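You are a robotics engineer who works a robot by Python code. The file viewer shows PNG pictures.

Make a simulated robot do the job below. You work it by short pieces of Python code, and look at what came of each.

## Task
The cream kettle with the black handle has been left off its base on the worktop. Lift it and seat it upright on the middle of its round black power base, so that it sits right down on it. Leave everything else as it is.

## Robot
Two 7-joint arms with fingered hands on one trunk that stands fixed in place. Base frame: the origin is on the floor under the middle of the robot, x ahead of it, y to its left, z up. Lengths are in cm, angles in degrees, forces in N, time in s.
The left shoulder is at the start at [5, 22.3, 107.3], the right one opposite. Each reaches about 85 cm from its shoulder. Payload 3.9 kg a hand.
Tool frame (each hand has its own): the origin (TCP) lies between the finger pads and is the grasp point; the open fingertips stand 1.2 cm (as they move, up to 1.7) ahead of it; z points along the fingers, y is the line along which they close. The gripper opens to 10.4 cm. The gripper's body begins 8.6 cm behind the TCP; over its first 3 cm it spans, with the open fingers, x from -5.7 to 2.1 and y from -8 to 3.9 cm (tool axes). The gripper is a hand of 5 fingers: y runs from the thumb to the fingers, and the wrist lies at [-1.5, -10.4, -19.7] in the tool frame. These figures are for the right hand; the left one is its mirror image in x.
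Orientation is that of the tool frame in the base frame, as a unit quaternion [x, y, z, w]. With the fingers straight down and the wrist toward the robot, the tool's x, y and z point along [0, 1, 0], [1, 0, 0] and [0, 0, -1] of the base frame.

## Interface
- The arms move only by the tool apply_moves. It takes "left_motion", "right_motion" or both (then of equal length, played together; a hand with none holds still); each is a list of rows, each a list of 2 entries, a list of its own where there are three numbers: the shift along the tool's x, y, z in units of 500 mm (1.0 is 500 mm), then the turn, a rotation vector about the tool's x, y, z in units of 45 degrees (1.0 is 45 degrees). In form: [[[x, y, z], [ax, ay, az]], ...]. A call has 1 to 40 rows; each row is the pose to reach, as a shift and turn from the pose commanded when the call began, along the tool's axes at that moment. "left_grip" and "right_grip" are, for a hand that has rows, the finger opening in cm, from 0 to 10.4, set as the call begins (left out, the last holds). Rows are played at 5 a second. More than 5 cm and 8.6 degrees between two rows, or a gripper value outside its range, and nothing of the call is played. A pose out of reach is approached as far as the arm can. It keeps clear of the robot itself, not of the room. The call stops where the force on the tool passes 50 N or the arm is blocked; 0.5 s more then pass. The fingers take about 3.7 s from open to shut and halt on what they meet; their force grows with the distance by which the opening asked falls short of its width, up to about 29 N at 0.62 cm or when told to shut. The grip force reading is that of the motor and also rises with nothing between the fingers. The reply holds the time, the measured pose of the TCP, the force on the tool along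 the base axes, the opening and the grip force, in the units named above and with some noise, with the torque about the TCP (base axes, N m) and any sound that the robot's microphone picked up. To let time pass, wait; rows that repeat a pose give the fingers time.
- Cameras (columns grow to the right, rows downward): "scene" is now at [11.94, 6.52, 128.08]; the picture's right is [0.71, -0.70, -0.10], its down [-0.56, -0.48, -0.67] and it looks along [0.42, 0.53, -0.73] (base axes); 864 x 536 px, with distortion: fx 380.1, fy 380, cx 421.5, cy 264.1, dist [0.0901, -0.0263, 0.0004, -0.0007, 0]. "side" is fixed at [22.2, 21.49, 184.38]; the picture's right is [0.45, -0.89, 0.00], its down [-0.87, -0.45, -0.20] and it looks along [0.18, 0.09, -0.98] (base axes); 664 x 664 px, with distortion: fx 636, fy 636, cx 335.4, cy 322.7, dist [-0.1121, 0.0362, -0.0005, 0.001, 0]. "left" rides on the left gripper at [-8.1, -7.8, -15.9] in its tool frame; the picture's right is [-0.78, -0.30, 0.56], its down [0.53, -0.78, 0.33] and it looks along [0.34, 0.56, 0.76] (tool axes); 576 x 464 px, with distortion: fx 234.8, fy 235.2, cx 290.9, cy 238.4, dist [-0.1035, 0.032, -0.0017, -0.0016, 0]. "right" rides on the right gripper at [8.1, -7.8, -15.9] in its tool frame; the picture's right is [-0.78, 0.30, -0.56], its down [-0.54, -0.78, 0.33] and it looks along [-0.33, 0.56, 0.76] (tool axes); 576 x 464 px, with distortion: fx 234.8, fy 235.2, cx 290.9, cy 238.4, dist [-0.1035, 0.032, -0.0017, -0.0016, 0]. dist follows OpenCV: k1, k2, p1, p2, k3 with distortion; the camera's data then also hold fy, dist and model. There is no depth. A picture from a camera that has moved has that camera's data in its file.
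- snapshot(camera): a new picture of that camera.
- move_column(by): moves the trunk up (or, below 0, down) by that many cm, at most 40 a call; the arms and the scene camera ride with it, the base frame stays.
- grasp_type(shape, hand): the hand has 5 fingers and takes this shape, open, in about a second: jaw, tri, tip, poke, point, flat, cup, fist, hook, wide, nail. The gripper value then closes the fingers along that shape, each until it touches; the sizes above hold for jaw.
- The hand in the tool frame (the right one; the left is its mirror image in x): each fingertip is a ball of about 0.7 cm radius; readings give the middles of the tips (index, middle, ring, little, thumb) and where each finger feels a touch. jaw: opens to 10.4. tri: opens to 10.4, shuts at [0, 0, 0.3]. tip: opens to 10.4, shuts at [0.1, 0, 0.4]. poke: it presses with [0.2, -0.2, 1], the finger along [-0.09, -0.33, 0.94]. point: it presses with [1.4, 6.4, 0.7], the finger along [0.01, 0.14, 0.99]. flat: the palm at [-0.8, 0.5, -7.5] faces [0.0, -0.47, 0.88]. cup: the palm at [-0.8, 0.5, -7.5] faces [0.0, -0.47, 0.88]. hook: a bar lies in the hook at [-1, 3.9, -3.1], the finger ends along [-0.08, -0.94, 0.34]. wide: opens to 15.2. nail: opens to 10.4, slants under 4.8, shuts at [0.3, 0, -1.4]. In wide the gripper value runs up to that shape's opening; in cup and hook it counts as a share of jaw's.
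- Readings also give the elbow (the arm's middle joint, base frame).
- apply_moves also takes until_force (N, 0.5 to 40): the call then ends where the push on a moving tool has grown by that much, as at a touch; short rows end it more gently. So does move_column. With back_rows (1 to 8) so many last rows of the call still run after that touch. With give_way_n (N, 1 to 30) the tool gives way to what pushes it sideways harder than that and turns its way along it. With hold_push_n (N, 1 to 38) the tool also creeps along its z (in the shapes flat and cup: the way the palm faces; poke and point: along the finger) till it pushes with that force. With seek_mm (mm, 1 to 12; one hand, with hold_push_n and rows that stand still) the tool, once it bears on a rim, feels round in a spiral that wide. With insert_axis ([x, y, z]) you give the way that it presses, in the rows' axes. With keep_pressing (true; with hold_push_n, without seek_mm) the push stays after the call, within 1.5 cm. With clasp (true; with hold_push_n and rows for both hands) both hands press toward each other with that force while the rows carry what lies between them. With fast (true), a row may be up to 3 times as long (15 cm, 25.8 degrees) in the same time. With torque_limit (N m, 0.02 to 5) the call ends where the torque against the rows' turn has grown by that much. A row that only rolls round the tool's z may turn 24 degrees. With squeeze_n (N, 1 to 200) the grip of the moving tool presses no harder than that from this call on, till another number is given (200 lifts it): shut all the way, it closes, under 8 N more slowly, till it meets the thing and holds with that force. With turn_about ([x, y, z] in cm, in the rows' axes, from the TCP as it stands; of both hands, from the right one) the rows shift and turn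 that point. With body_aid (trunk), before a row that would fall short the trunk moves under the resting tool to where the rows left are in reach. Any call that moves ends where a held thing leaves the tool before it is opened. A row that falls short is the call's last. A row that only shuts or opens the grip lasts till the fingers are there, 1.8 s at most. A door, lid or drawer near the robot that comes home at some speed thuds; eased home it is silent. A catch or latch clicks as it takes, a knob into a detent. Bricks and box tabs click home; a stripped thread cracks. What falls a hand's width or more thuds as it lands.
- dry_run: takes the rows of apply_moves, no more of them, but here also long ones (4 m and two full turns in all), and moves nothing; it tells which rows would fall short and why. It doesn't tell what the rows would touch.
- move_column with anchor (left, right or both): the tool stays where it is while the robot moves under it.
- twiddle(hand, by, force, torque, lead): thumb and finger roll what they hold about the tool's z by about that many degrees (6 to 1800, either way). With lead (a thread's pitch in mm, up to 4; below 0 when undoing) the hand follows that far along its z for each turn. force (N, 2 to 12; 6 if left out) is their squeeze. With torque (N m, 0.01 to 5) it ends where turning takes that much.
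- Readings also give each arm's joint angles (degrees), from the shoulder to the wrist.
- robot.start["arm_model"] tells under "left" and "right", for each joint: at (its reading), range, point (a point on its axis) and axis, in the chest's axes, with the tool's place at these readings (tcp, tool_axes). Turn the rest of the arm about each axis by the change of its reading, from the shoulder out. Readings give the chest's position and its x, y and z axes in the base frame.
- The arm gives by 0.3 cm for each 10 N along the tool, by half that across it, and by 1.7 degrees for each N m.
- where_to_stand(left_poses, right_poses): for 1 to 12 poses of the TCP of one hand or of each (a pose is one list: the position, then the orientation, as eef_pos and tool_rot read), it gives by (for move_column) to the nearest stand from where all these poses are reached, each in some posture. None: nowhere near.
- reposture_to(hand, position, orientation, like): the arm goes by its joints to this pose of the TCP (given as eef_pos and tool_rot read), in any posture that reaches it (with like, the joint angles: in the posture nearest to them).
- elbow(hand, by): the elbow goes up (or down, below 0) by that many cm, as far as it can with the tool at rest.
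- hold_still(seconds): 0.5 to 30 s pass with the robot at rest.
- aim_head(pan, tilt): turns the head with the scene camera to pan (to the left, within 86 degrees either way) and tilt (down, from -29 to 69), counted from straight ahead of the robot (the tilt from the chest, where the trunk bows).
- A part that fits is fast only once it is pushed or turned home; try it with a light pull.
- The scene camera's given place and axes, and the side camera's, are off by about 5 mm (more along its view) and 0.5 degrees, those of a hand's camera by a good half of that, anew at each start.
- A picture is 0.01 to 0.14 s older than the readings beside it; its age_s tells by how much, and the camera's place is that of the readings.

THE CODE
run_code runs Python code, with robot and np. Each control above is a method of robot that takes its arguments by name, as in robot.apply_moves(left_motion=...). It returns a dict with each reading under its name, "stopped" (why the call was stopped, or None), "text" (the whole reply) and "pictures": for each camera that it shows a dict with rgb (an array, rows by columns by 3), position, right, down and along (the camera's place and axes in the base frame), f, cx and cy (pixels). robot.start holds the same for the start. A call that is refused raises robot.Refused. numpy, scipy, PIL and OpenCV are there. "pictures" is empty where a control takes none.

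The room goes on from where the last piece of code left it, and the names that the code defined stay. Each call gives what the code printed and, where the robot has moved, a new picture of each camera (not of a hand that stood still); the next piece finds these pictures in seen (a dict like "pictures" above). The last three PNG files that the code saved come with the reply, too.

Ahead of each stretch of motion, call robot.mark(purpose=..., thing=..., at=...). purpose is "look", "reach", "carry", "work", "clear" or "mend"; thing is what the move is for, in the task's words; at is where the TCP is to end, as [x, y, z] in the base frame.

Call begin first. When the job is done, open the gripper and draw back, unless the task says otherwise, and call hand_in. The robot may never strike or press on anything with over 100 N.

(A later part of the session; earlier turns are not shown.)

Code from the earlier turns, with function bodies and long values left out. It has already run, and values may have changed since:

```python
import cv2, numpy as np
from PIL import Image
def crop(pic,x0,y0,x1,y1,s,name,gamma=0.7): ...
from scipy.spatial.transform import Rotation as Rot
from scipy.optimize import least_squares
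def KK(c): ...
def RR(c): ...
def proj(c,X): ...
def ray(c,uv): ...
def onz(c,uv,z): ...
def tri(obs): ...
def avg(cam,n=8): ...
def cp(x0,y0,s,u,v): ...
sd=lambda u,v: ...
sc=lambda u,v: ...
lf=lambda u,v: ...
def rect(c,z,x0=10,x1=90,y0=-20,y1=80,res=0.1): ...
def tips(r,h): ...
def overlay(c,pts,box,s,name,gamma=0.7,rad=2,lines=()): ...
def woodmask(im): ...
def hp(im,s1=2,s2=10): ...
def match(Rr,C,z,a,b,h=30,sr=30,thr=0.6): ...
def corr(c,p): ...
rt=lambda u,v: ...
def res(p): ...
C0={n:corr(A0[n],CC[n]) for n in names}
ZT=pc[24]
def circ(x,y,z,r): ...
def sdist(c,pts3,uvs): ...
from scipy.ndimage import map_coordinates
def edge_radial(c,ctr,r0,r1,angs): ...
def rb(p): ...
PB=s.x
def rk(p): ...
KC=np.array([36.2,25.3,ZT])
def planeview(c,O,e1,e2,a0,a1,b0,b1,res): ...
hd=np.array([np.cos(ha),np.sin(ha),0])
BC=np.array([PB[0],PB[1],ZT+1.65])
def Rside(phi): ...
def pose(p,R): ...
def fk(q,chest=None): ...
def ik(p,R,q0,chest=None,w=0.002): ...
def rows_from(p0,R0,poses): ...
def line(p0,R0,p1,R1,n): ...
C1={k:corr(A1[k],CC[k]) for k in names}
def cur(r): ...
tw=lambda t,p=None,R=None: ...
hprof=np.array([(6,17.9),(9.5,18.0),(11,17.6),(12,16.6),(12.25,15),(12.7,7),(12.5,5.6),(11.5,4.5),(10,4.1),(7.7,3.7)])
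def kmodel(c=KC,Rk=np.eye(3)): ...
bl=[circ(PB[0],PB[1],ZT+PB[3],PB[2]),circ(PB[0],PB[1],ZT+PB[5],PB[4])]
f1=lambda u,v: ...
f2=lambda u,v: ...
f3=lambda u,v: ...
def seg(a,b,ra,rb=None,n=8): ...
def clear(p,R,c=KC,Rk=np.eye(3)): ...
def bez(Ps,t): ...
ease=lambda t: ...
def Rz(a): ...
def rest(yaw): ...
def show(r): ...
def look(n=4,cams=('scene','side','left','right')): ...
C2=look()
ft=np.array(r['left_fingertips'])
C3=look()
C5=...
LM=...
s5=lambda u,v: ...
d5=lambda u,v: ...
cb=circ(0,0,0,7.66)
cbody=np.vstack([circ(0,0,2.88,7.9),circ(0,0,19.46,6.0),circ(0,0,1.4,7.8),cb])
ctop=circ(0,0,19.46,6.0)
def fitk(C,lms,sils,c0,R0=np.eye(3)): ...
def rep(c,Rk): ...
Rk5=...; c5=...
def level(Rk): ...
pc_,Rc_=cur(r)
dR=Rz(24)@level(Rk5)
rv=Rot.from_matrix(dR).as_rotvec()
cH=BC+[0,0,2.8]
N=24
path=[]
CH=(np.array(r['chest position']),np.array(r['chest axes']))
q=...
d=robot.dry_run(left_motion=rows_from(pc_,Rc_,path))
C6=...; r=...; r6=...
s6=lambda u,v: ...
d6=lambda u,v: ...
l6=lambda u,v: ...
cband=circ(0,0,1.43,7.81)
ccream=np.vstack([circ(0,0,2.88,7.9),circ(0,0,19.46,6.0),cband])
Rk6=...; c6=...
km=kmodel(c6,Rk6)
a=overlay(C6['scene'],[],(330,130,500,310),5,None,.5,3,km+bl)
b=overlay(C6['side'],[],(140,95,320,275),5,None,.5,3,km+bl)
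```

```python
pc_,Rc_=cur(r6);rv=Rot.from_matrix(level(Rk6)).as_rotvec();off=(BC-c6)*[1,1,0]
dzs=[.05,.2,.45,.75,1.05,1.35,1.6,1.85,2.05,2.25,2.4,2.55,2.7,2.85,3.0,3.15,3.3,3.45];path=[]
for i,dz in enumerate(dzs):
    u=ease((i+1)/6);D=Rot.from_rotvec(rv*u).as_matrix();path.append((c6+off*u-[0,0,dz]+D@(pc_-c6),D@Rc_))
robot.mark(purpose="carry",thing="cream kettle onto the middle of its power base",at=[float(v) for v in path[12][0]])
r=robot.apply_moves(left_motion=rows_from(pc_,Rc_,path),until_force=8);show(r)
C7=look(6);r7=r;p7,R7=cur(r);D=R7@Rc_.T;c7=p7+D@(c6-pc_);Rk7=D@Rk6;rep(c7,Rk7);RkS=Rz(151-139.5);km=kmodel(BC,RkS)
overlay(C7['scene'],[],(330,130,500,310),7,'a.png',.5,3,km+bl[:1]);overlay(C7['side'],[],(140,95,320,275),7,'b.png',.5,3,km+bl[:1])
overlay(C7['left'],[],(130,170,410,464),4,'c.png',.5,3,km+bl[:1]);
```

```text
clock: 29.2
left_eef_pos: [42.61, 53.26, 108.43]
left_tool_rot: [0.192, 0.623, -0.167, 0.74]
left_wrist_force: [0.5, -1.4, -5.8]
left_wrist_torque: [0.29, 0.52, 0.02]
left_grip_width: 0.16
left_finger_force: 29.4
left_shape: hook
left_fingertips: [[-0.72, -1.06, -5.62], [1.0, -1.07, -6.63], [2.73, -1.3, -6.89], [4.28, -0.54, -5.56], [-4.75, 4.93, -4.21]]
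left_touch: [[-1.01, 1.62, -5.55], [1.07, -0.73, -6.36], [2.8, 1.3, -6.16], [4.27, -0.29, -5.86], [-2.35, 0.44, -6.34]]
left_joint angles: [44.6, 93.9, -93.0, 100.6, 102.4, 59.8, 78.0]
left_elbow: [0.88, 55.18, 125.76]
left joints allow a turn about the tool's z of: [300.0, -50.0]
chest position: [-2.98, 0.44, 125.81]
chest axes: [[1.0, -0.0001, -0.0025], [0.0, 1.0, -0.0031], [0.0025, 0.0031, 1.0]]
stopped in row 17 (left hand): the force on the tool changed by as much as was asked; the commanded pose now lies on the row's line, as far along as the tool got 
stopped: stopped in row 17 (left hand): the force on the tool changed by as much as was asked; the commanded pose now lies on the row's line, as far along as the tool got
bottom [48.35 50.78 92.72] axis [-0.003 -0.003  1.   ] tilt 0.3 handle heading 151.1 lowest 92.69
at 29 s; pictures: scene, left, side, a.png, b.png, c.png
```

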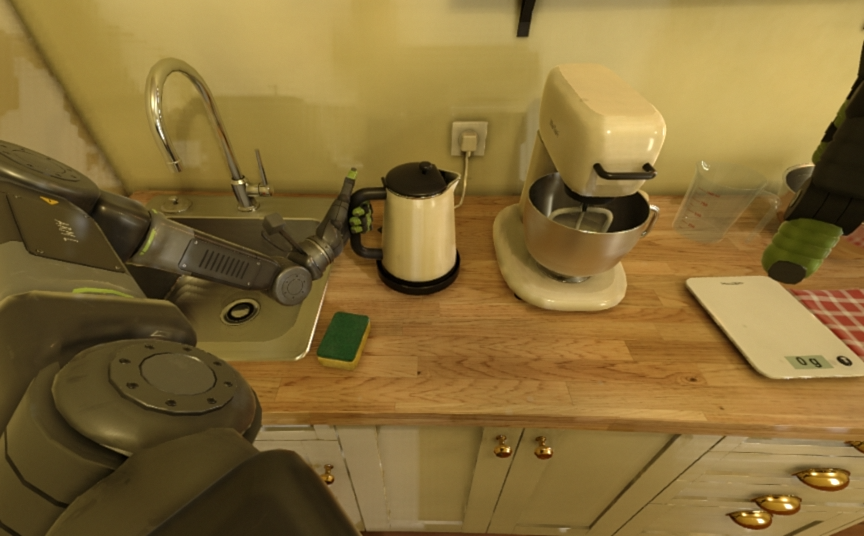

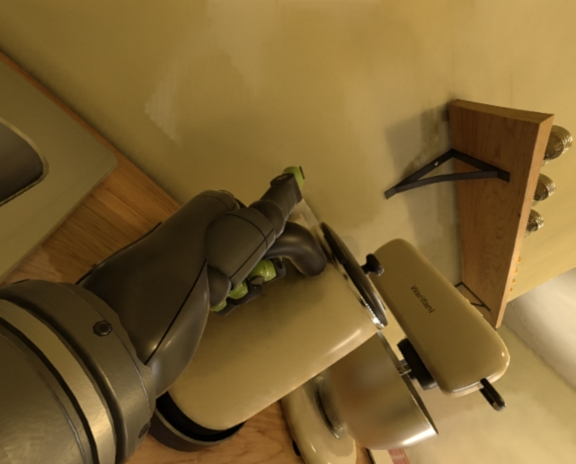

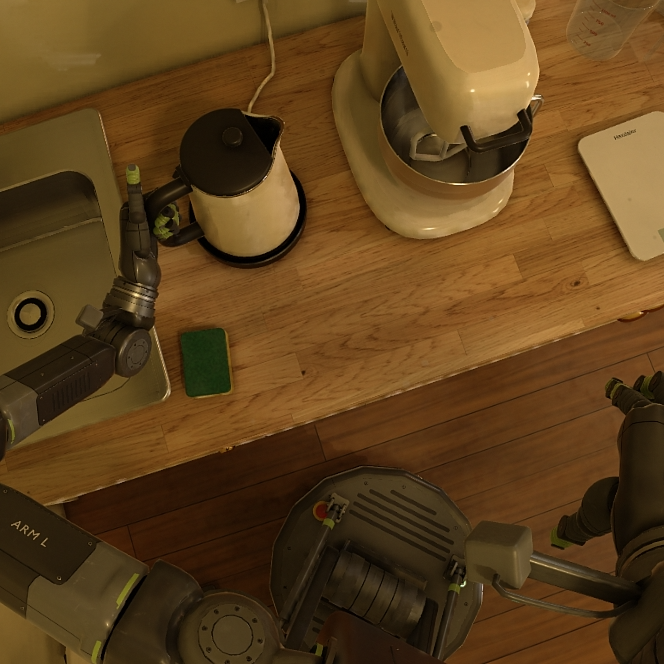

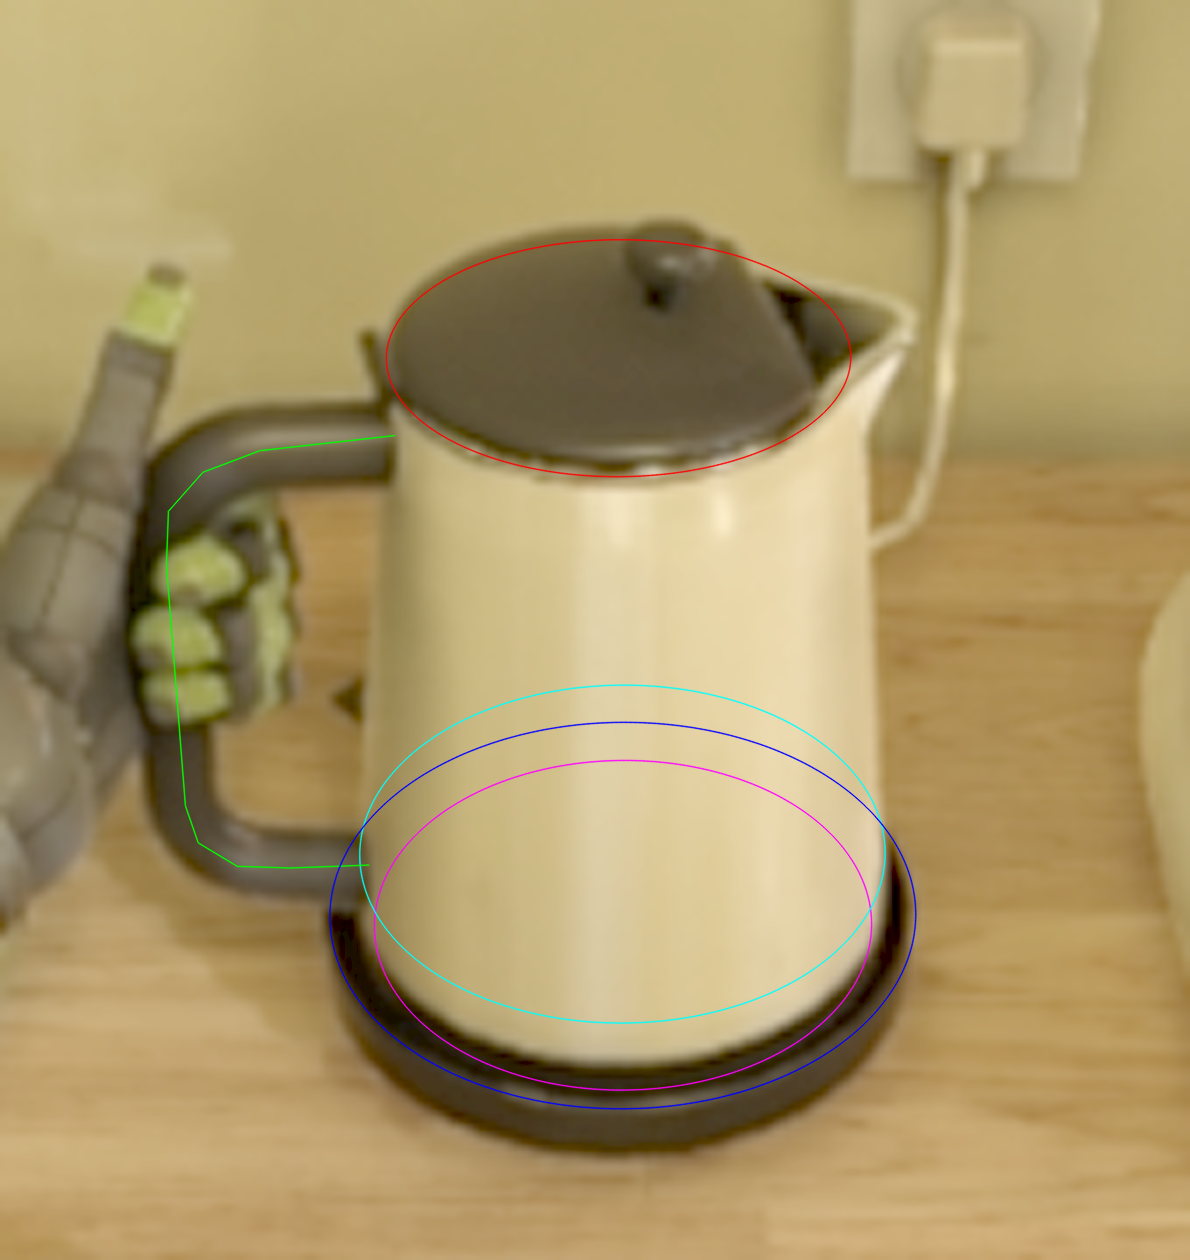

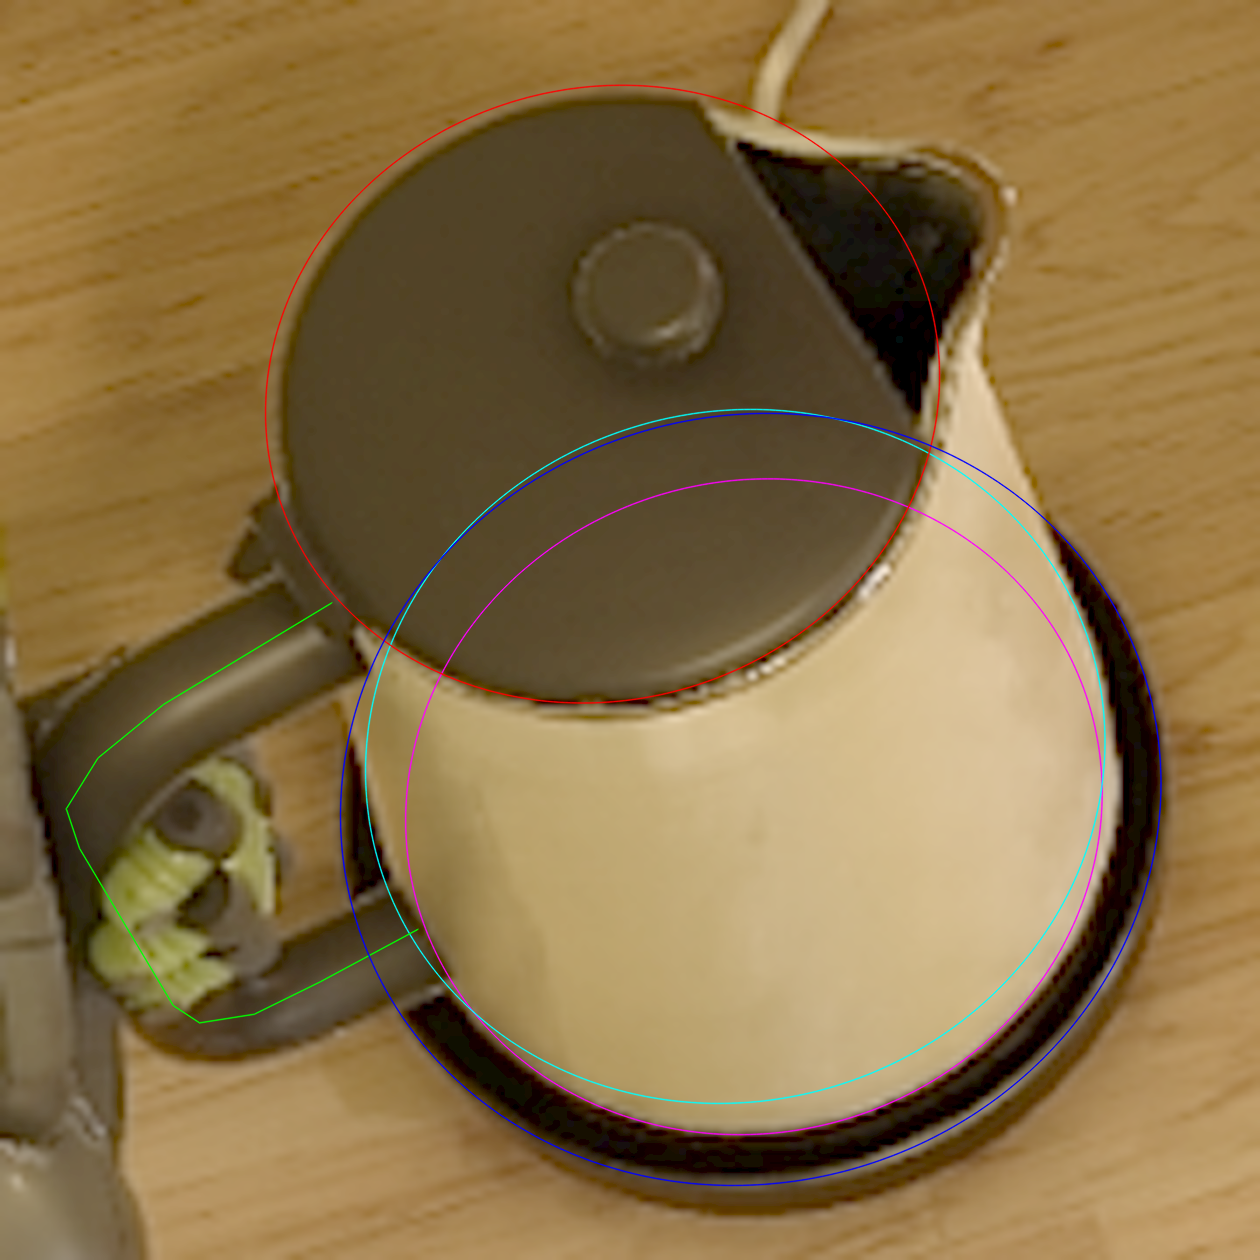

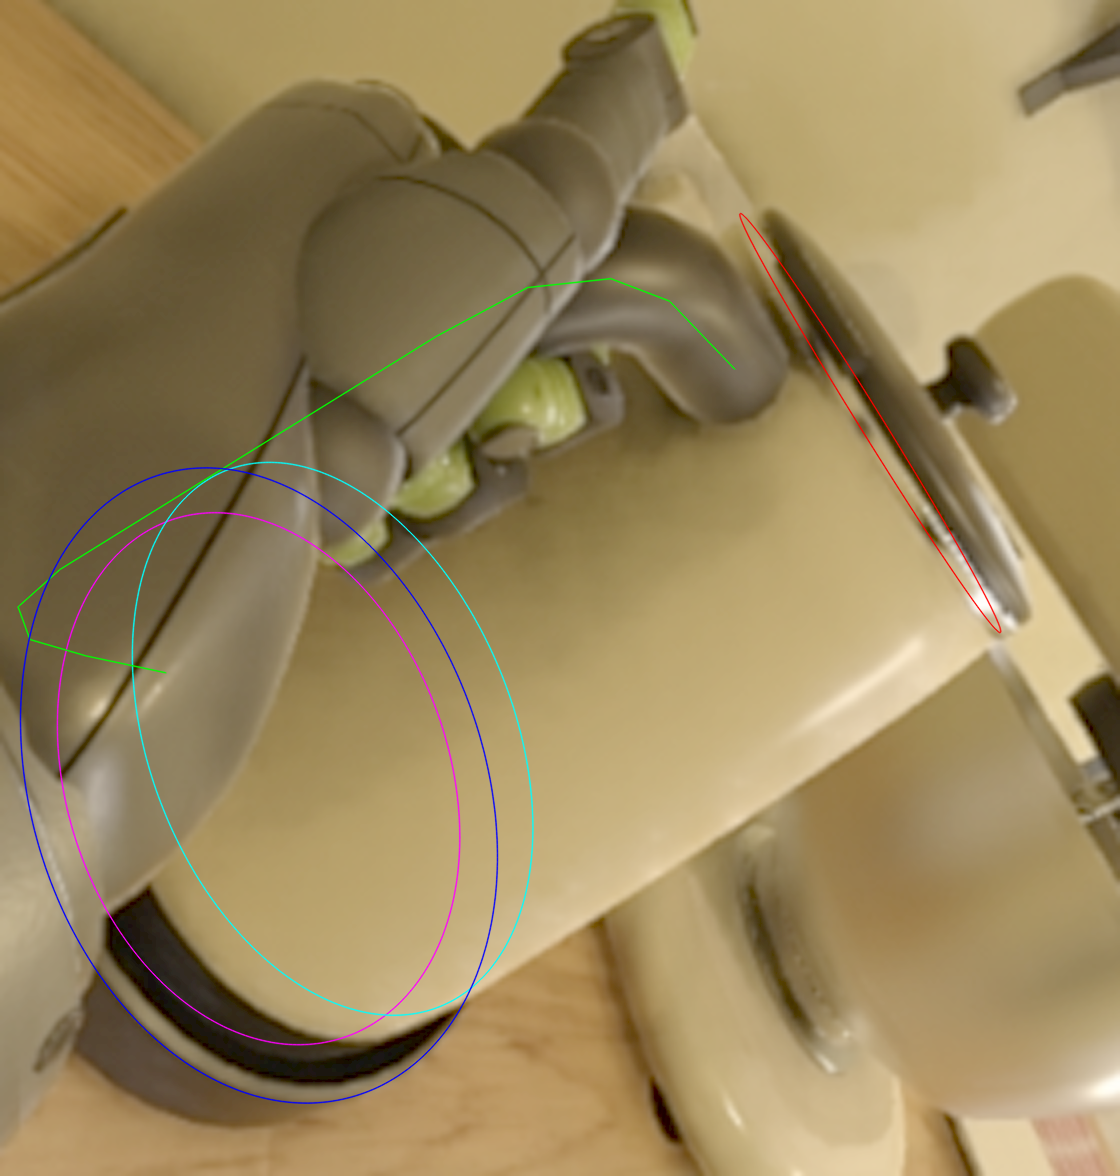

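```python
s7=lambda u,v:cp(330,130,7,u,v);d7=lambda u,v:cp(140,95,7,u,v)
c7,Rk7=fitk(C7,[('scene','knob',s7(667,250)),('side','knob',d7(647,293)),('scene','spout',s7(912,318)),('side','spout',d7(996,172))],
 [('scene',cband,[s7(*p) for p in [(440,1012),(530,1053),(620,1065),(720,1050),(810,1005)]]),
 ('scene',cbody,[s7(*p) for p in [(383,520),(372,640),(362,800),(870,510),(877,650),(884,810)]]),('scene',ctop,[s7(*p) for p in [(500,466),(615,484),(730,467)]]),
 ('side',ccream,[d7(*p) for p in [(360,770),(385,880),(540,1067),(640,1118),(750,1133),(870,1112),(990,1045),(1090,915),(1121,790),(1090,620),(1020,450)]]),
 ('side',ctop,[d7(*p) for p in [(273,410),(315,255),(430,140),(600,90),(470,695),(600,718),(750,688),(880,590)]]),
 ('left',ccream,[l6(*p) for p in [(500,976),(600,918),(750,822),(900,716),(400,1035),(330,1042),(240,1002),(170,922)]])],c7,Rk7)
rep(c7,Rk7);print(c7-BC)
print('handle in tool',((c7+(hprof[:,:1]*hd+hprof[:,1:]*np.array([0,0,1.]))@Rk7.T-p7)@R7).round(1).tolist())
print('open here',clear(p7,R7,c7,Rk7))
print('TCP height',(p7-c7)[2],'tips',(tips(r7,'left')-c7)[:,2].round(1),'open tips',((p7+ft@R7.T)-c7)[:,2].round(1))
print('tool z heading',np.degrees(np.arctan2(R7[1,2],R7[0,2])),'grip point',(p7+R7@[0,1.3,-6.2]-c7))
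```

```text
res [ 0.8 -0.5  0.5 -1.1  1.3 -1.3  0.6 -0.1  0.2  0.3  0.3 -0.1 -0.8 -0.7
  0.2  0.7  0.9  0.2 -0.6 -0.1  0.3  0.2 -0.   1.1 -0.2  0.5  0.7  0.9
  0.9  0.8  0.7 -0.   1.7 -0.4  1.1  1.7  1.2 -0.7 -0.3  0.8  1.2 -1.9
 -0.1  0.8 -0.5  0.2 -0.  -0.4 -1.3]
bottom [48.33 50.38 92.74] axis [-0.012  0.003  1.   ] tilt 0.7 handle heading 149.9 lowest 92.64
[-0.01519847 -0.32861328  0.10465695]
handle in tool [[-2.1, 0.5, 0.5], [-2.6, 0.5, -3.0], [-2.4, 0.5, -4.5], [-1.6, 0.5, -5.6], [-0.0, 0.4, -6.1], [7.8, -0.2, -7.6], [9.2, -0.3, -7.6], [10.4, -0.4, -6.8], [11.0, -0.5, -5.4], [11.7, -0.5, -3.2]]
open here {'index': (1.1, 1.4), 'middle': (1.0, 0.6), 'ring': (0.8, 0.6), 'little': (0.4, 1.2), 'thumb': (0.2, 5.3), 'palm': (-0.4, 5.3), 'wrist': (2.7, 8.6), 'cam': (11.4, 16.5)}
TCP height 15.686718899300075 tips [15.5 13.6 11.9 10.6 20.1] open tips [16.5 14.8 12.9 10.8 20.2]
tool z heading -29.845801808949226 grip point [-10.40471064   7.06579611  14.85294698]
at 29 s; pictures: none, as the robot has not moved
```

```python
def outline(c,pts3,step=3):
    p=proj(c,pts3);idx=cv2.convexHull(p.astype(np.float32),returnPoints=False)[:,0];h=p[np.r_[idx,idx[0]]]
    s=np.r_[0,np.cumsum(np.linalg.norm(np.diff(h,axis=0),axis=1))];t=np.arange(0,s[-1],step)
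    o=np.c_[np.interp(t,s,h[:,0]),np.interp(t,s,h[:,1])];e=np.roll(o,-1,0)-np.roll(o,1,0);n=np.c_[e[:,1],-e[:,0]];n/=np.linalg.norm(n,axis=1,keepdims=True)
    if ((o-o.mean(0))*n).sum()<0:n=-n
    return o,n
def snap(c,o,n,w=3,sign=0,thr=3):
    g=c['rgbf'];ts=np.arange(-w,w+.01,.1);out=[]
    X=o[:,None,:]+ts[None,:,None]*n[:,None,:]
    v=np.stack([map_coordinates(g[...,k],[X[...,1],X[...,0]],order=3) for k in range(3)],-1);d=np.gradient(v,.1,axis=1)
    m=np.linalg.norm(d,axis=2) if sign==0 else sign*d.sum(2)/1.7
    k=m.argmax(1);ok=(m.max(1)>thr)&(k>1)&(k<len(ts)-2)
    return X[np.arange(len(o)),k][ok]
def inbox(o,boxes):
    return np.any([(o[:,0]>a)&(o[:,1]>b)&(o[:,0]<c)&(o[:,1]<d) for a,b,c,d in boxes],0)
# base in the empty views
bm=lambda x,y,R,h:np.vstack([circ(x,y,ZT+.1,R),circ(x,y,ZT+h,R)])
EB=[]
for c,bx in [(C1['scene'],[(370,225,470,258),(370,225,402,290)]),(C2['side'],[(0,0,664,664)]),(C1['right'],[(3,0,150,200)]),(C3['left'],[(0,0,300,192)]),(C0['left'],[(0,0,600,600)]),(C7['scene'],[(370,262,470,300),(458,253,470,300)]),(C7['side'],[(205,245,320,300),(295,175,320,300)])]:
    o,n=outline(c,bm(*PB[:4]));k=inbox(o,bx);EB.append((c,snap(c,o[k],n[k],3,1,8)))
s=least_squares(lambda x:np.concatenate([sdist(c,bm(*x),e) for c,e in EB]),PB[:4],loss='soft_l1',f_scale=.5,diff_step=1e-4);PB2=s.x;print('base',PB2.round(2),s.fun.std())
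for c,e in EB:
    t=least_squares(lambda x:sdist(c,bm(*x,*PB2[2:]),e),PB2[:2],loss='soft_l1',f_scale=.5,diff_step=1e-4);print(len(e),t.x.round(2),t.fun.std().round(2))
def kedges(c,ctr,Rk,bx):
    o,n=outline(c,ctr+ccream@Rk.T,2);k=inbox(o,bx);return snap(c,o[k],n[k],2.5,0,7)
EK={'scene':kedges(C7['scene'],c7,Rk7,[(370,203,400,225),(370,235,400,246),(370,260,470,290),(440,197,470,290)]),
    'side':kedges(C7['side'],c7,Rk7,[(185,201,200,220),(207,238,310,270),(280,150,310,270)])}
EK0=[(C1['scene'],kedges(C1['scene'],KC,np.eye(3),[(420,332,440,355),(420,376,540,412),(500,325,540,412)])),(C1['side'],kedges(C1['side'],KC,np.eye(3),[(316,382,430,420),(400,352,430,420),(300,325,318,342)])),
     (C0['scene'],kedges(C0['scene'],KC,np.eye(3),[(400,178,420,255),(400,282,560,330),(530,170,570,330)])),(C2['left'],kedges(C2['left'],KC,np.eye(3),[(245,240,350,295),(240,345,400,410)])),(C0['left'],kedges(C0['left'],KC,np.eye(3),[(460,105,520,212)]))]
def km2(r1_,r2_,rb_,hb_): return np.vstack([circ(0,0,2.88,r1_),circ(0,0,19.46,r2_),circ(0,0,hb_,rb_)])
s=least_squares(lambda x:np.concatenate([sdist(c,km2(*x[2:])+[x[0],x[1],ZT],e) for c,e in EK0]),[36.2,25.3,7.9,6,7.81,1.43],loss='soft_l1',f_scale=.5,diff_step=1e-4);KM=km2(*s.x[2:]);print('kettle at start',s.x.round(2),s.fun.std())
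for n,e in EK.items():
    t=least_squares(lambda x:sdist(C7[n],KM+[x[0],x[1],ZT+1.65],e),BC[:2],loss='soft_l1',f_scale=.5,diff_step=1e-4);print(n,len(e),t.x.round(2),t.fun.std().round(2))
```

```text
base [48.32 50.7   8.97  2.34] 0.5702397673042962
47 [48.23 50.79] 0.16
120 [48.33 50.64] 0.29
71 [48.29 50.86] 0.25
103 [48.49 50.83] 0.26
100 [48.27 50.69] 0.54
44 [48.29 50.85] 0.21
55 [48.33 50.6 ] 0.59
kettle at start [36.28 25.24  7.84  6.08  7.83  1.52] 0.650615342441752
scene 94 [48.19 50.53] 0.41
side 102 [48.22 50.37] 0.25
at 29 s; pictures: none, as the robot has not moved
```

```python
pc_,Rc_=cur(r7);rv=Rot.from_matrix(Rz(.6)@level(Rk7)).as_rotvec();off=np.array([.16,.38,-.15]);path=[]
for i in range(1,5):
    u=ease(i/4);D=Rot.from_rotvec(rv*u).as_matrix();path.append((c7+off*[u,u,u*u]+D@(pc_-c7),D@Rc_))
robot.mark(purpose="carry",thing="cream kettle onto the middle of its power base",at=[float(v) for v in path[-1][0]])
r=robot.apply_moves(left_motion=rows_from(pc_,Rc_,path));show(r);r8=r
C8=look(6)
def centre(C,ctr):
    for n,bx,b0 in [('scene',[(370,203,400,225),(370,235,400,246),(370,260,470,290),(440,197,470,290)],[(370,262,470,300),(458,253,470,300)]),('side',[(185,201,200,220),(207,238,310,270),(280,150,310,270)],[(205,245,320,300),(295,175,320,300)])]:
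        e=kedges(C[n],ctr,np.eye(3),bx);t=least_squares(lambda x:sdist(C[n],KM+[x[0],x[1],ZT+1.65],e),BC[:2],loss='soft_l1',f_scale=.5,diff_step=1e-4)
        o,nn=outline(C[n],bm(*PB2));k=inbox(o,b0);eb=snap(C[n],o[k],nn[k],3,1,8);b=least_squares(lambda x:sdist(C[n],bm(*x,*PB2[2:]),eb),PB2[:2],loss='soft_l1',f_scale=.5,diff_step=1e-4)
        print(n,'kettle',t.x.round(2),t.fun.std().round(2),'base',b.x.round(2),'offset',(t.x-b.x).round(2))
centre(C8,BC+[-.05,-.15,0]);km=kmodel(BC,RkS)
a=overlay(C8['scene'],[],(330,130,500,310),5,None,.5,3,km+bl[:1]);b=overlay(C8['side'],[],(140,95,320,275),5,None,.5,3,km+bl[:1]);Image.fromarray(np.hstack([a,b])).save('a.png')
```

```text
clock: 30.3
left_eef_pos: [42.94, 53.46, 108.23]
left_tool_rot: [0.19, 0.625, -0.164, 0.739]
left_wrist_force: [-0.7, -0.5, -7.1]
left_wrist_torque: [0.32, 0.35, 0.04]
left_grip_width: 0.15
left_finger_force: 29.1
left_shape: hook
left_fingertips: [[-0.69, -1.03, -5.65], [0.87, -1.17, -6.68], [2.6, -1.3, -6.86], [4.28, -0.54, -5.56], [-4.86, 4.8, -4.21]]
left_touch: [[-1.02, 1.71, -5.55], [1.06, -0.76, -6.46], [2.79, 1.37, -6.21], [4.18, -0.41, -6.0], [-2.33, 0.5, -6.26]]
left_joint angles: [44.7, 93.7, -92.6, 100.3, 103.2, 59.1, 77.4]
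left_elbow: [0.86, 55.22, 125.79]
left joints allow a turn about the tool's z of: [300.0, -50.0]
chest position: [-2.99, 0.45, 125.82]
chest axes: [[1.0, 0.0, -0.0024], [-0.0001, 1.0, -0.0032], [0.0024, 0.0032, 1.0]] 
stopped: None
scene kettle [48.32 50.55] 0.4 base [48.31 50.86] offset [ 0.01 -0.32]
side kettle [48.34 50.4 ] 0.26 base [48.34 50.61] offset [-0.   -0.21]
at 30 s; pictures: scene, left, side, a.png
```

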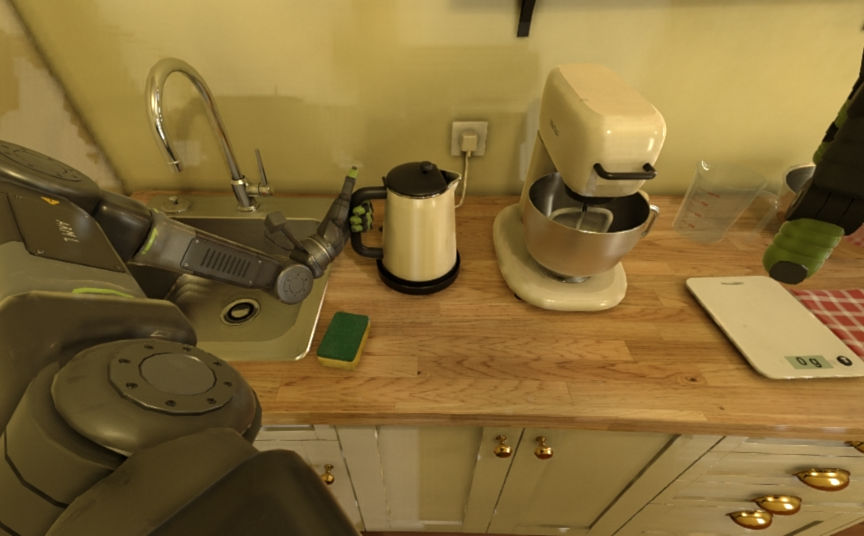

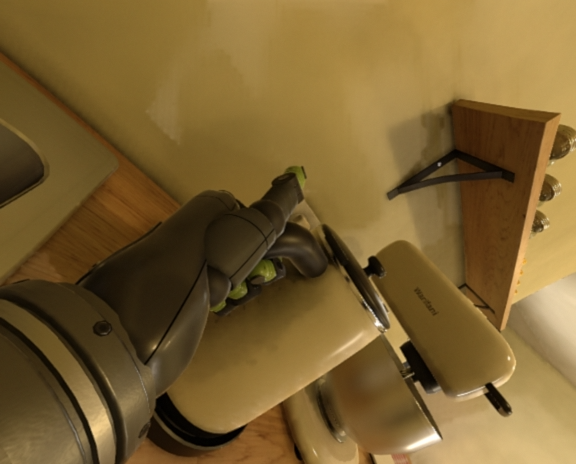

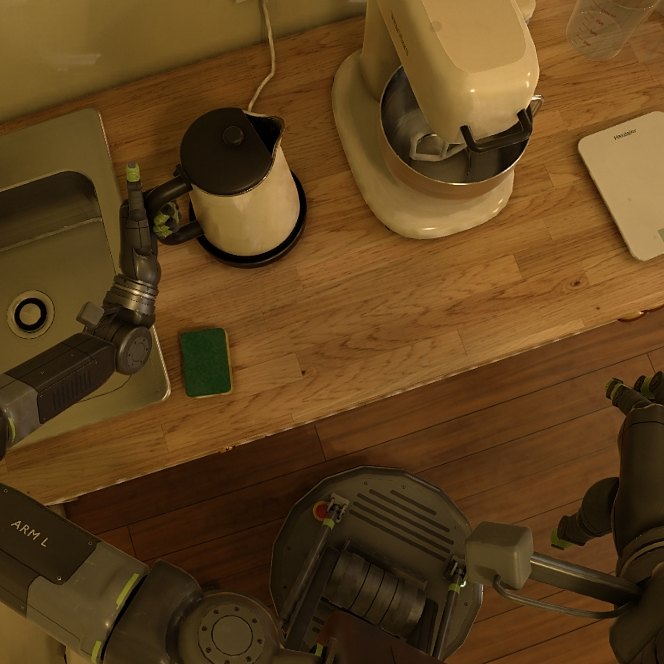

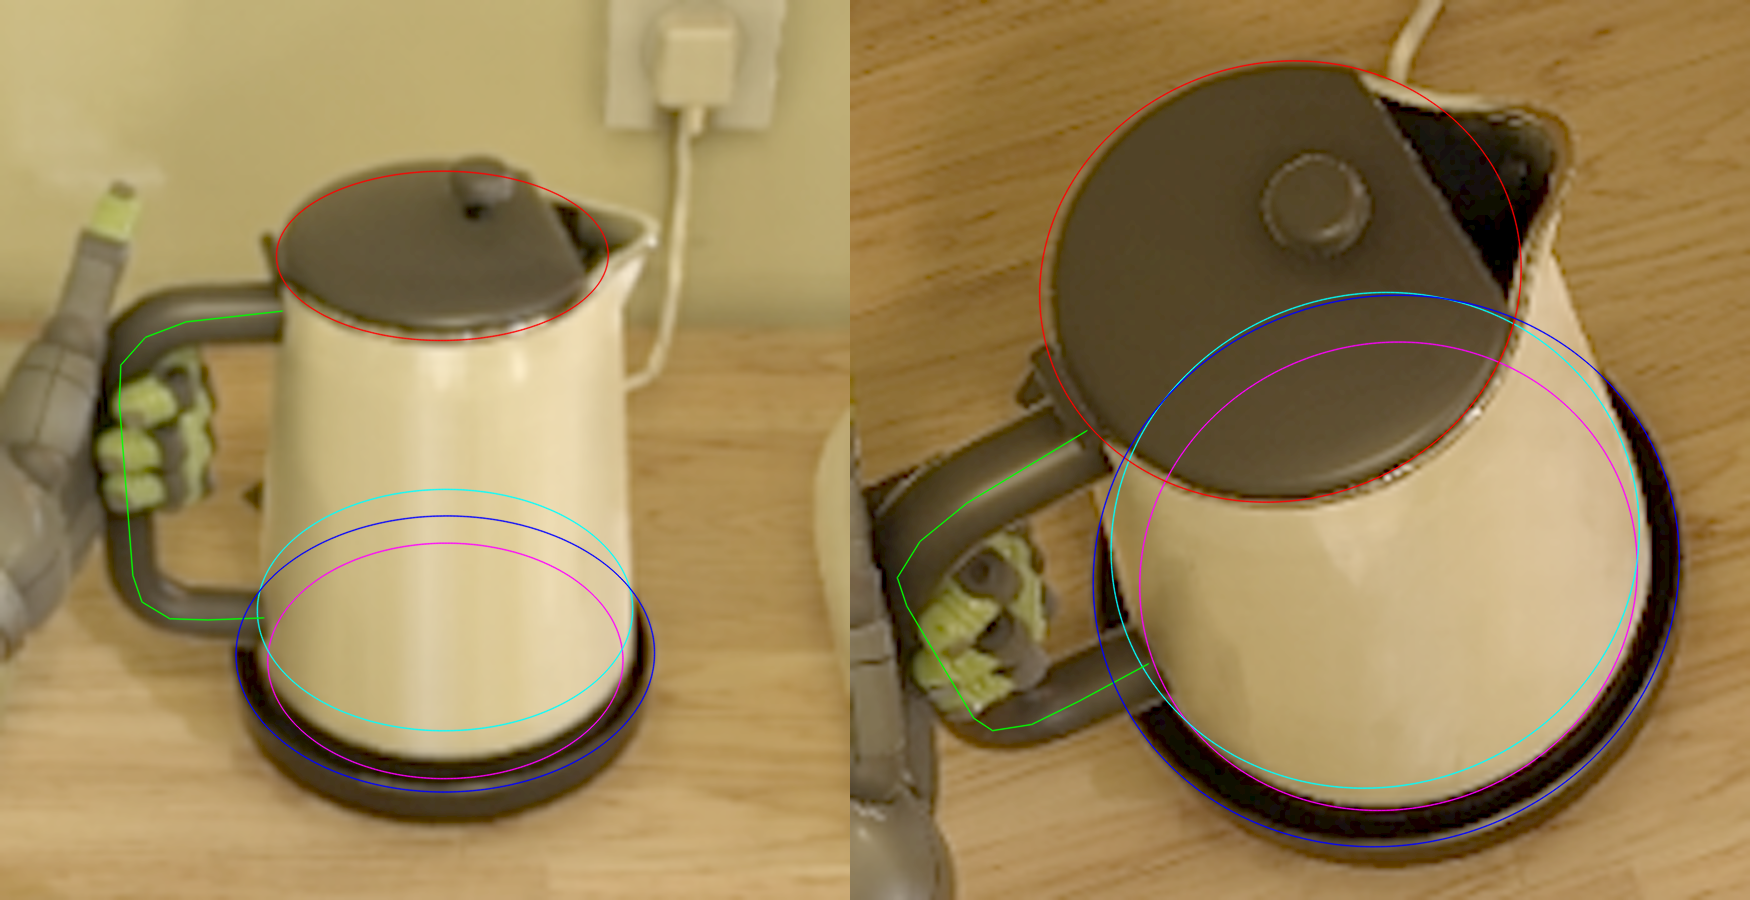

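```python
pc_,Rc_=cur(r8)
robot.mark(purpose="clear",thing="cream kettle",at=[float(v) for v in pc_])
r=robot.apply_moves(left_motion=[[[0,0,0],[0,0,0]]]*10,left_grip=10.4);show(r);r9=r
C9=look(6);centre(C9,BC+[-.05,-.15,0])
a=overlay(C9['scene'],[],(330,130,500,310),5,None,.5,3,km+bl[:1]);b=overlay(C9['side'],[],(120,95,320,275),5,None,.5,3,km+bl[:1]);Image.fromarray(np.hstack([a,b])).save('a.png')
```

```text
clock: 33.5
left_eef_pos: [42.87, 53.53, 108.48]
left_tool_rot: [0.191, 0.626, -0.165, 0.738]
left_wrist_force: [-0.7, 1.1, 0.9]
left_mean force: [-0.59, 0.91, -0.87]
left_wrist_torque: [0.11, 0.06, -0.01]
left_grip_width: 3.99
left_finger_force: 0.0
left_shape: hook
left_fingertips: [[-0.74, 3.35, -1.68], [1.13, 3.65, -0.99], [2.78, 3.2, -1.61], [4.67, 2.12, -3.14], [-4.86, 4.8, -4.21]]
left_joint angles: [44.7, 93.8, -92.6, 100.2, 103.0, 58.8, 77.6]
left_elbow: [0.86, 55.22, 125.79]
left joints allow a turn about the tool's z of: [300.0, -50.0]
chest position: [-2.95, 0.38, 125.95]
chest axes: [[1.0, 0.0, -0.0018], [0.0, 1.0, -0.0027], [0.0018, 0.0027, 1.0]] 
stopped: None
scene kettle [48.55 50.53] 0.42 base [48.31 50.85] offset [ 0.23 -0.31]
side kettle [48.57 50.4 ] 0.46 base [48.34 50.6 ] offset [ 0.23 -0.2 ]
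at 34 s; pictures: scene, left, side, a.png
```

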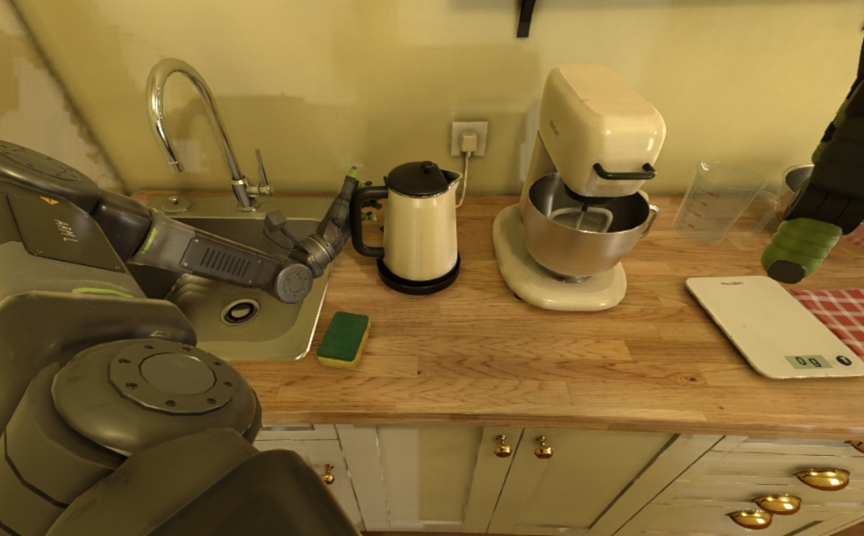

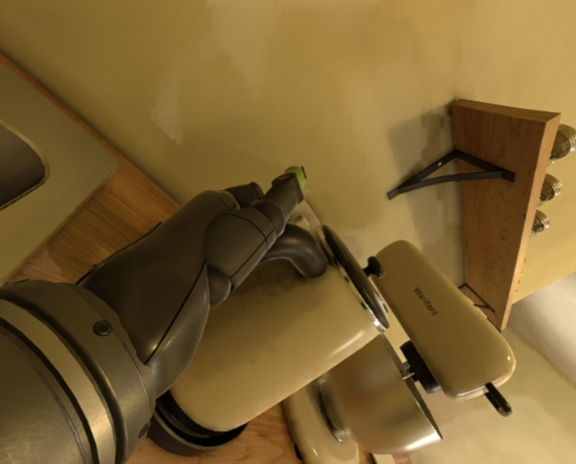

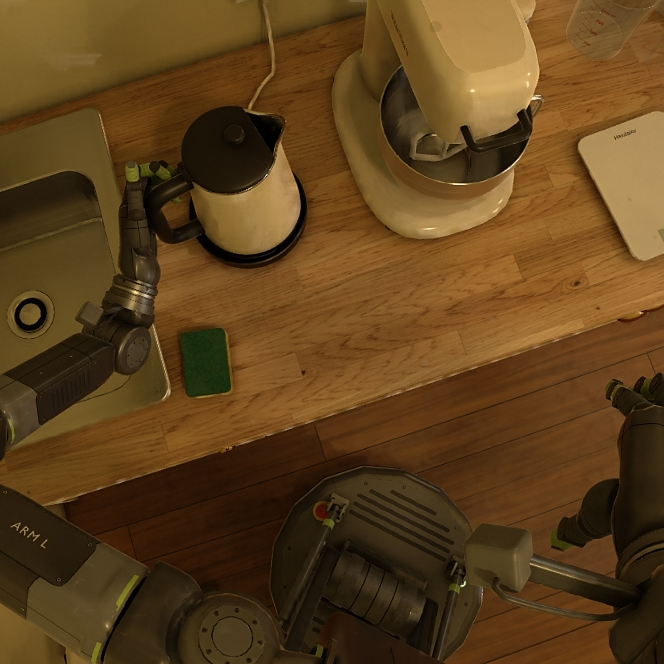

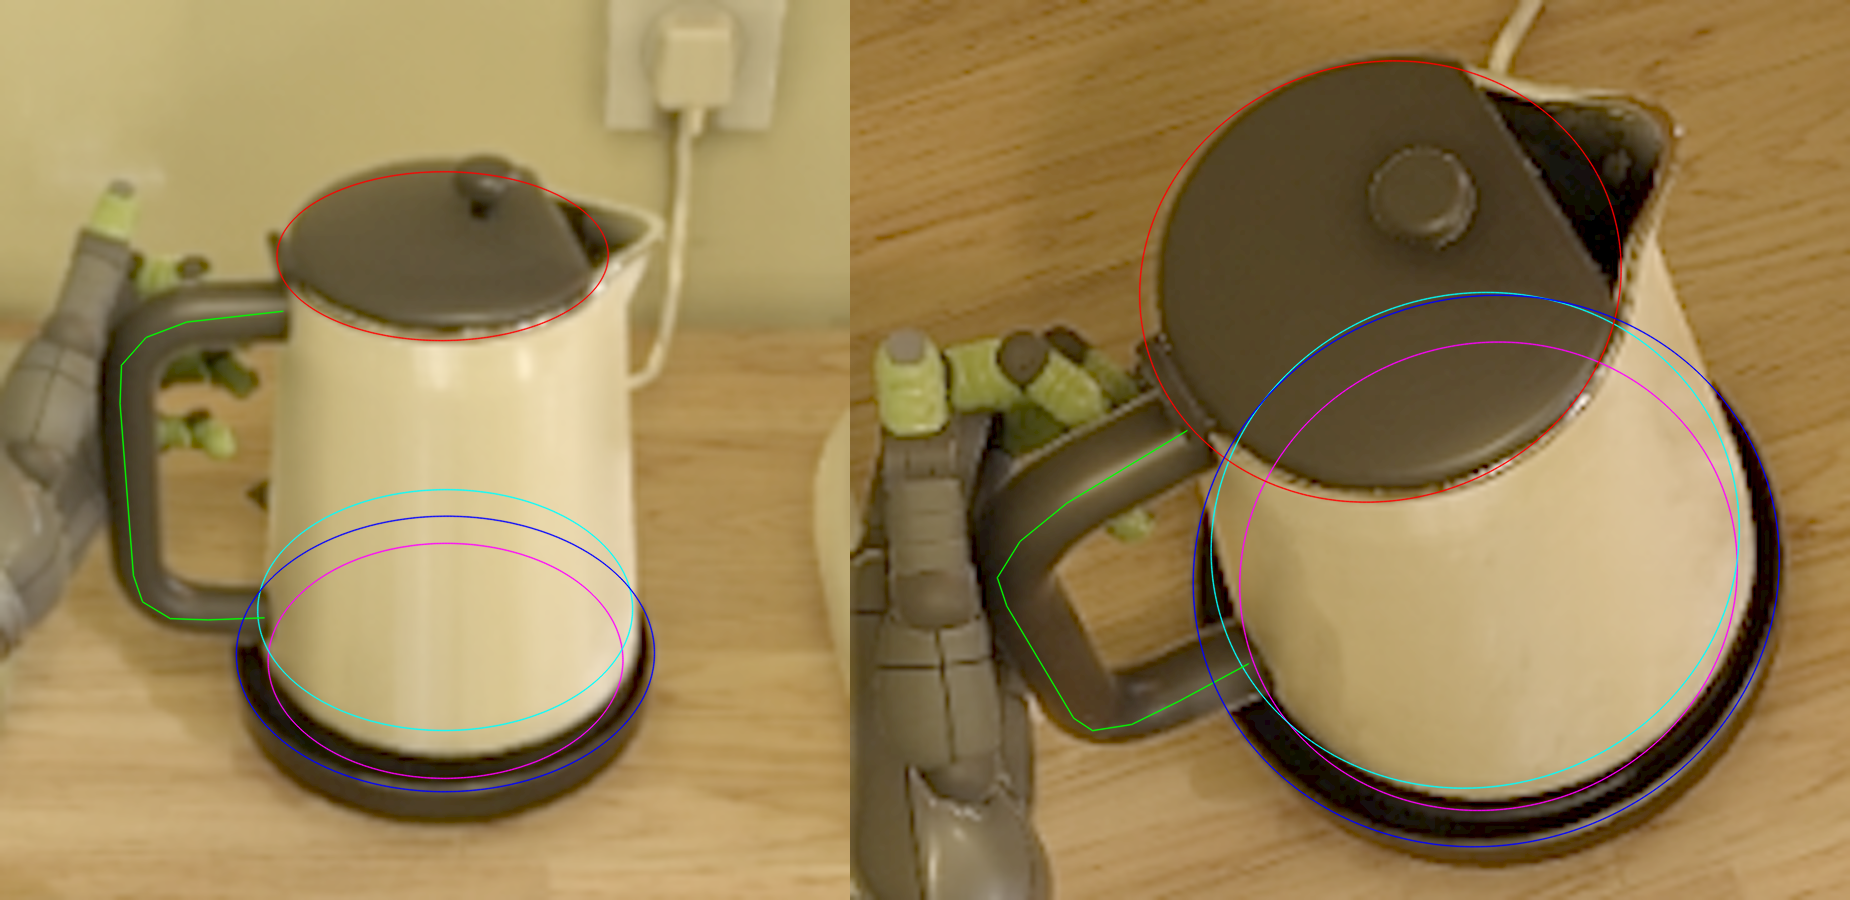

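```python
ims=[overlay(C['left'],[],(140,375,260,464),7,None,.45) for C in (C6,C7,C8,C9)]
Image.fromarray(np.vstack([np.hstack(ims[:2]),np.hstack(ims[2:])])).save('a.png')
ims=[overlay(C['side'],[],(165,95,320,275),6,None,.45) for C in (C8,C9)];Image.fromarray(np.hstack(ims)).save('b.png')
ims=[overlay(C['scene'],[],(360,150,475,300),8,None,.45) for C in (C8,C9)];Image.fromarray(np.hstack(ims)).save('c.png')
```

```text
at 34 s; pictures: a.png, b.png, c.png
```

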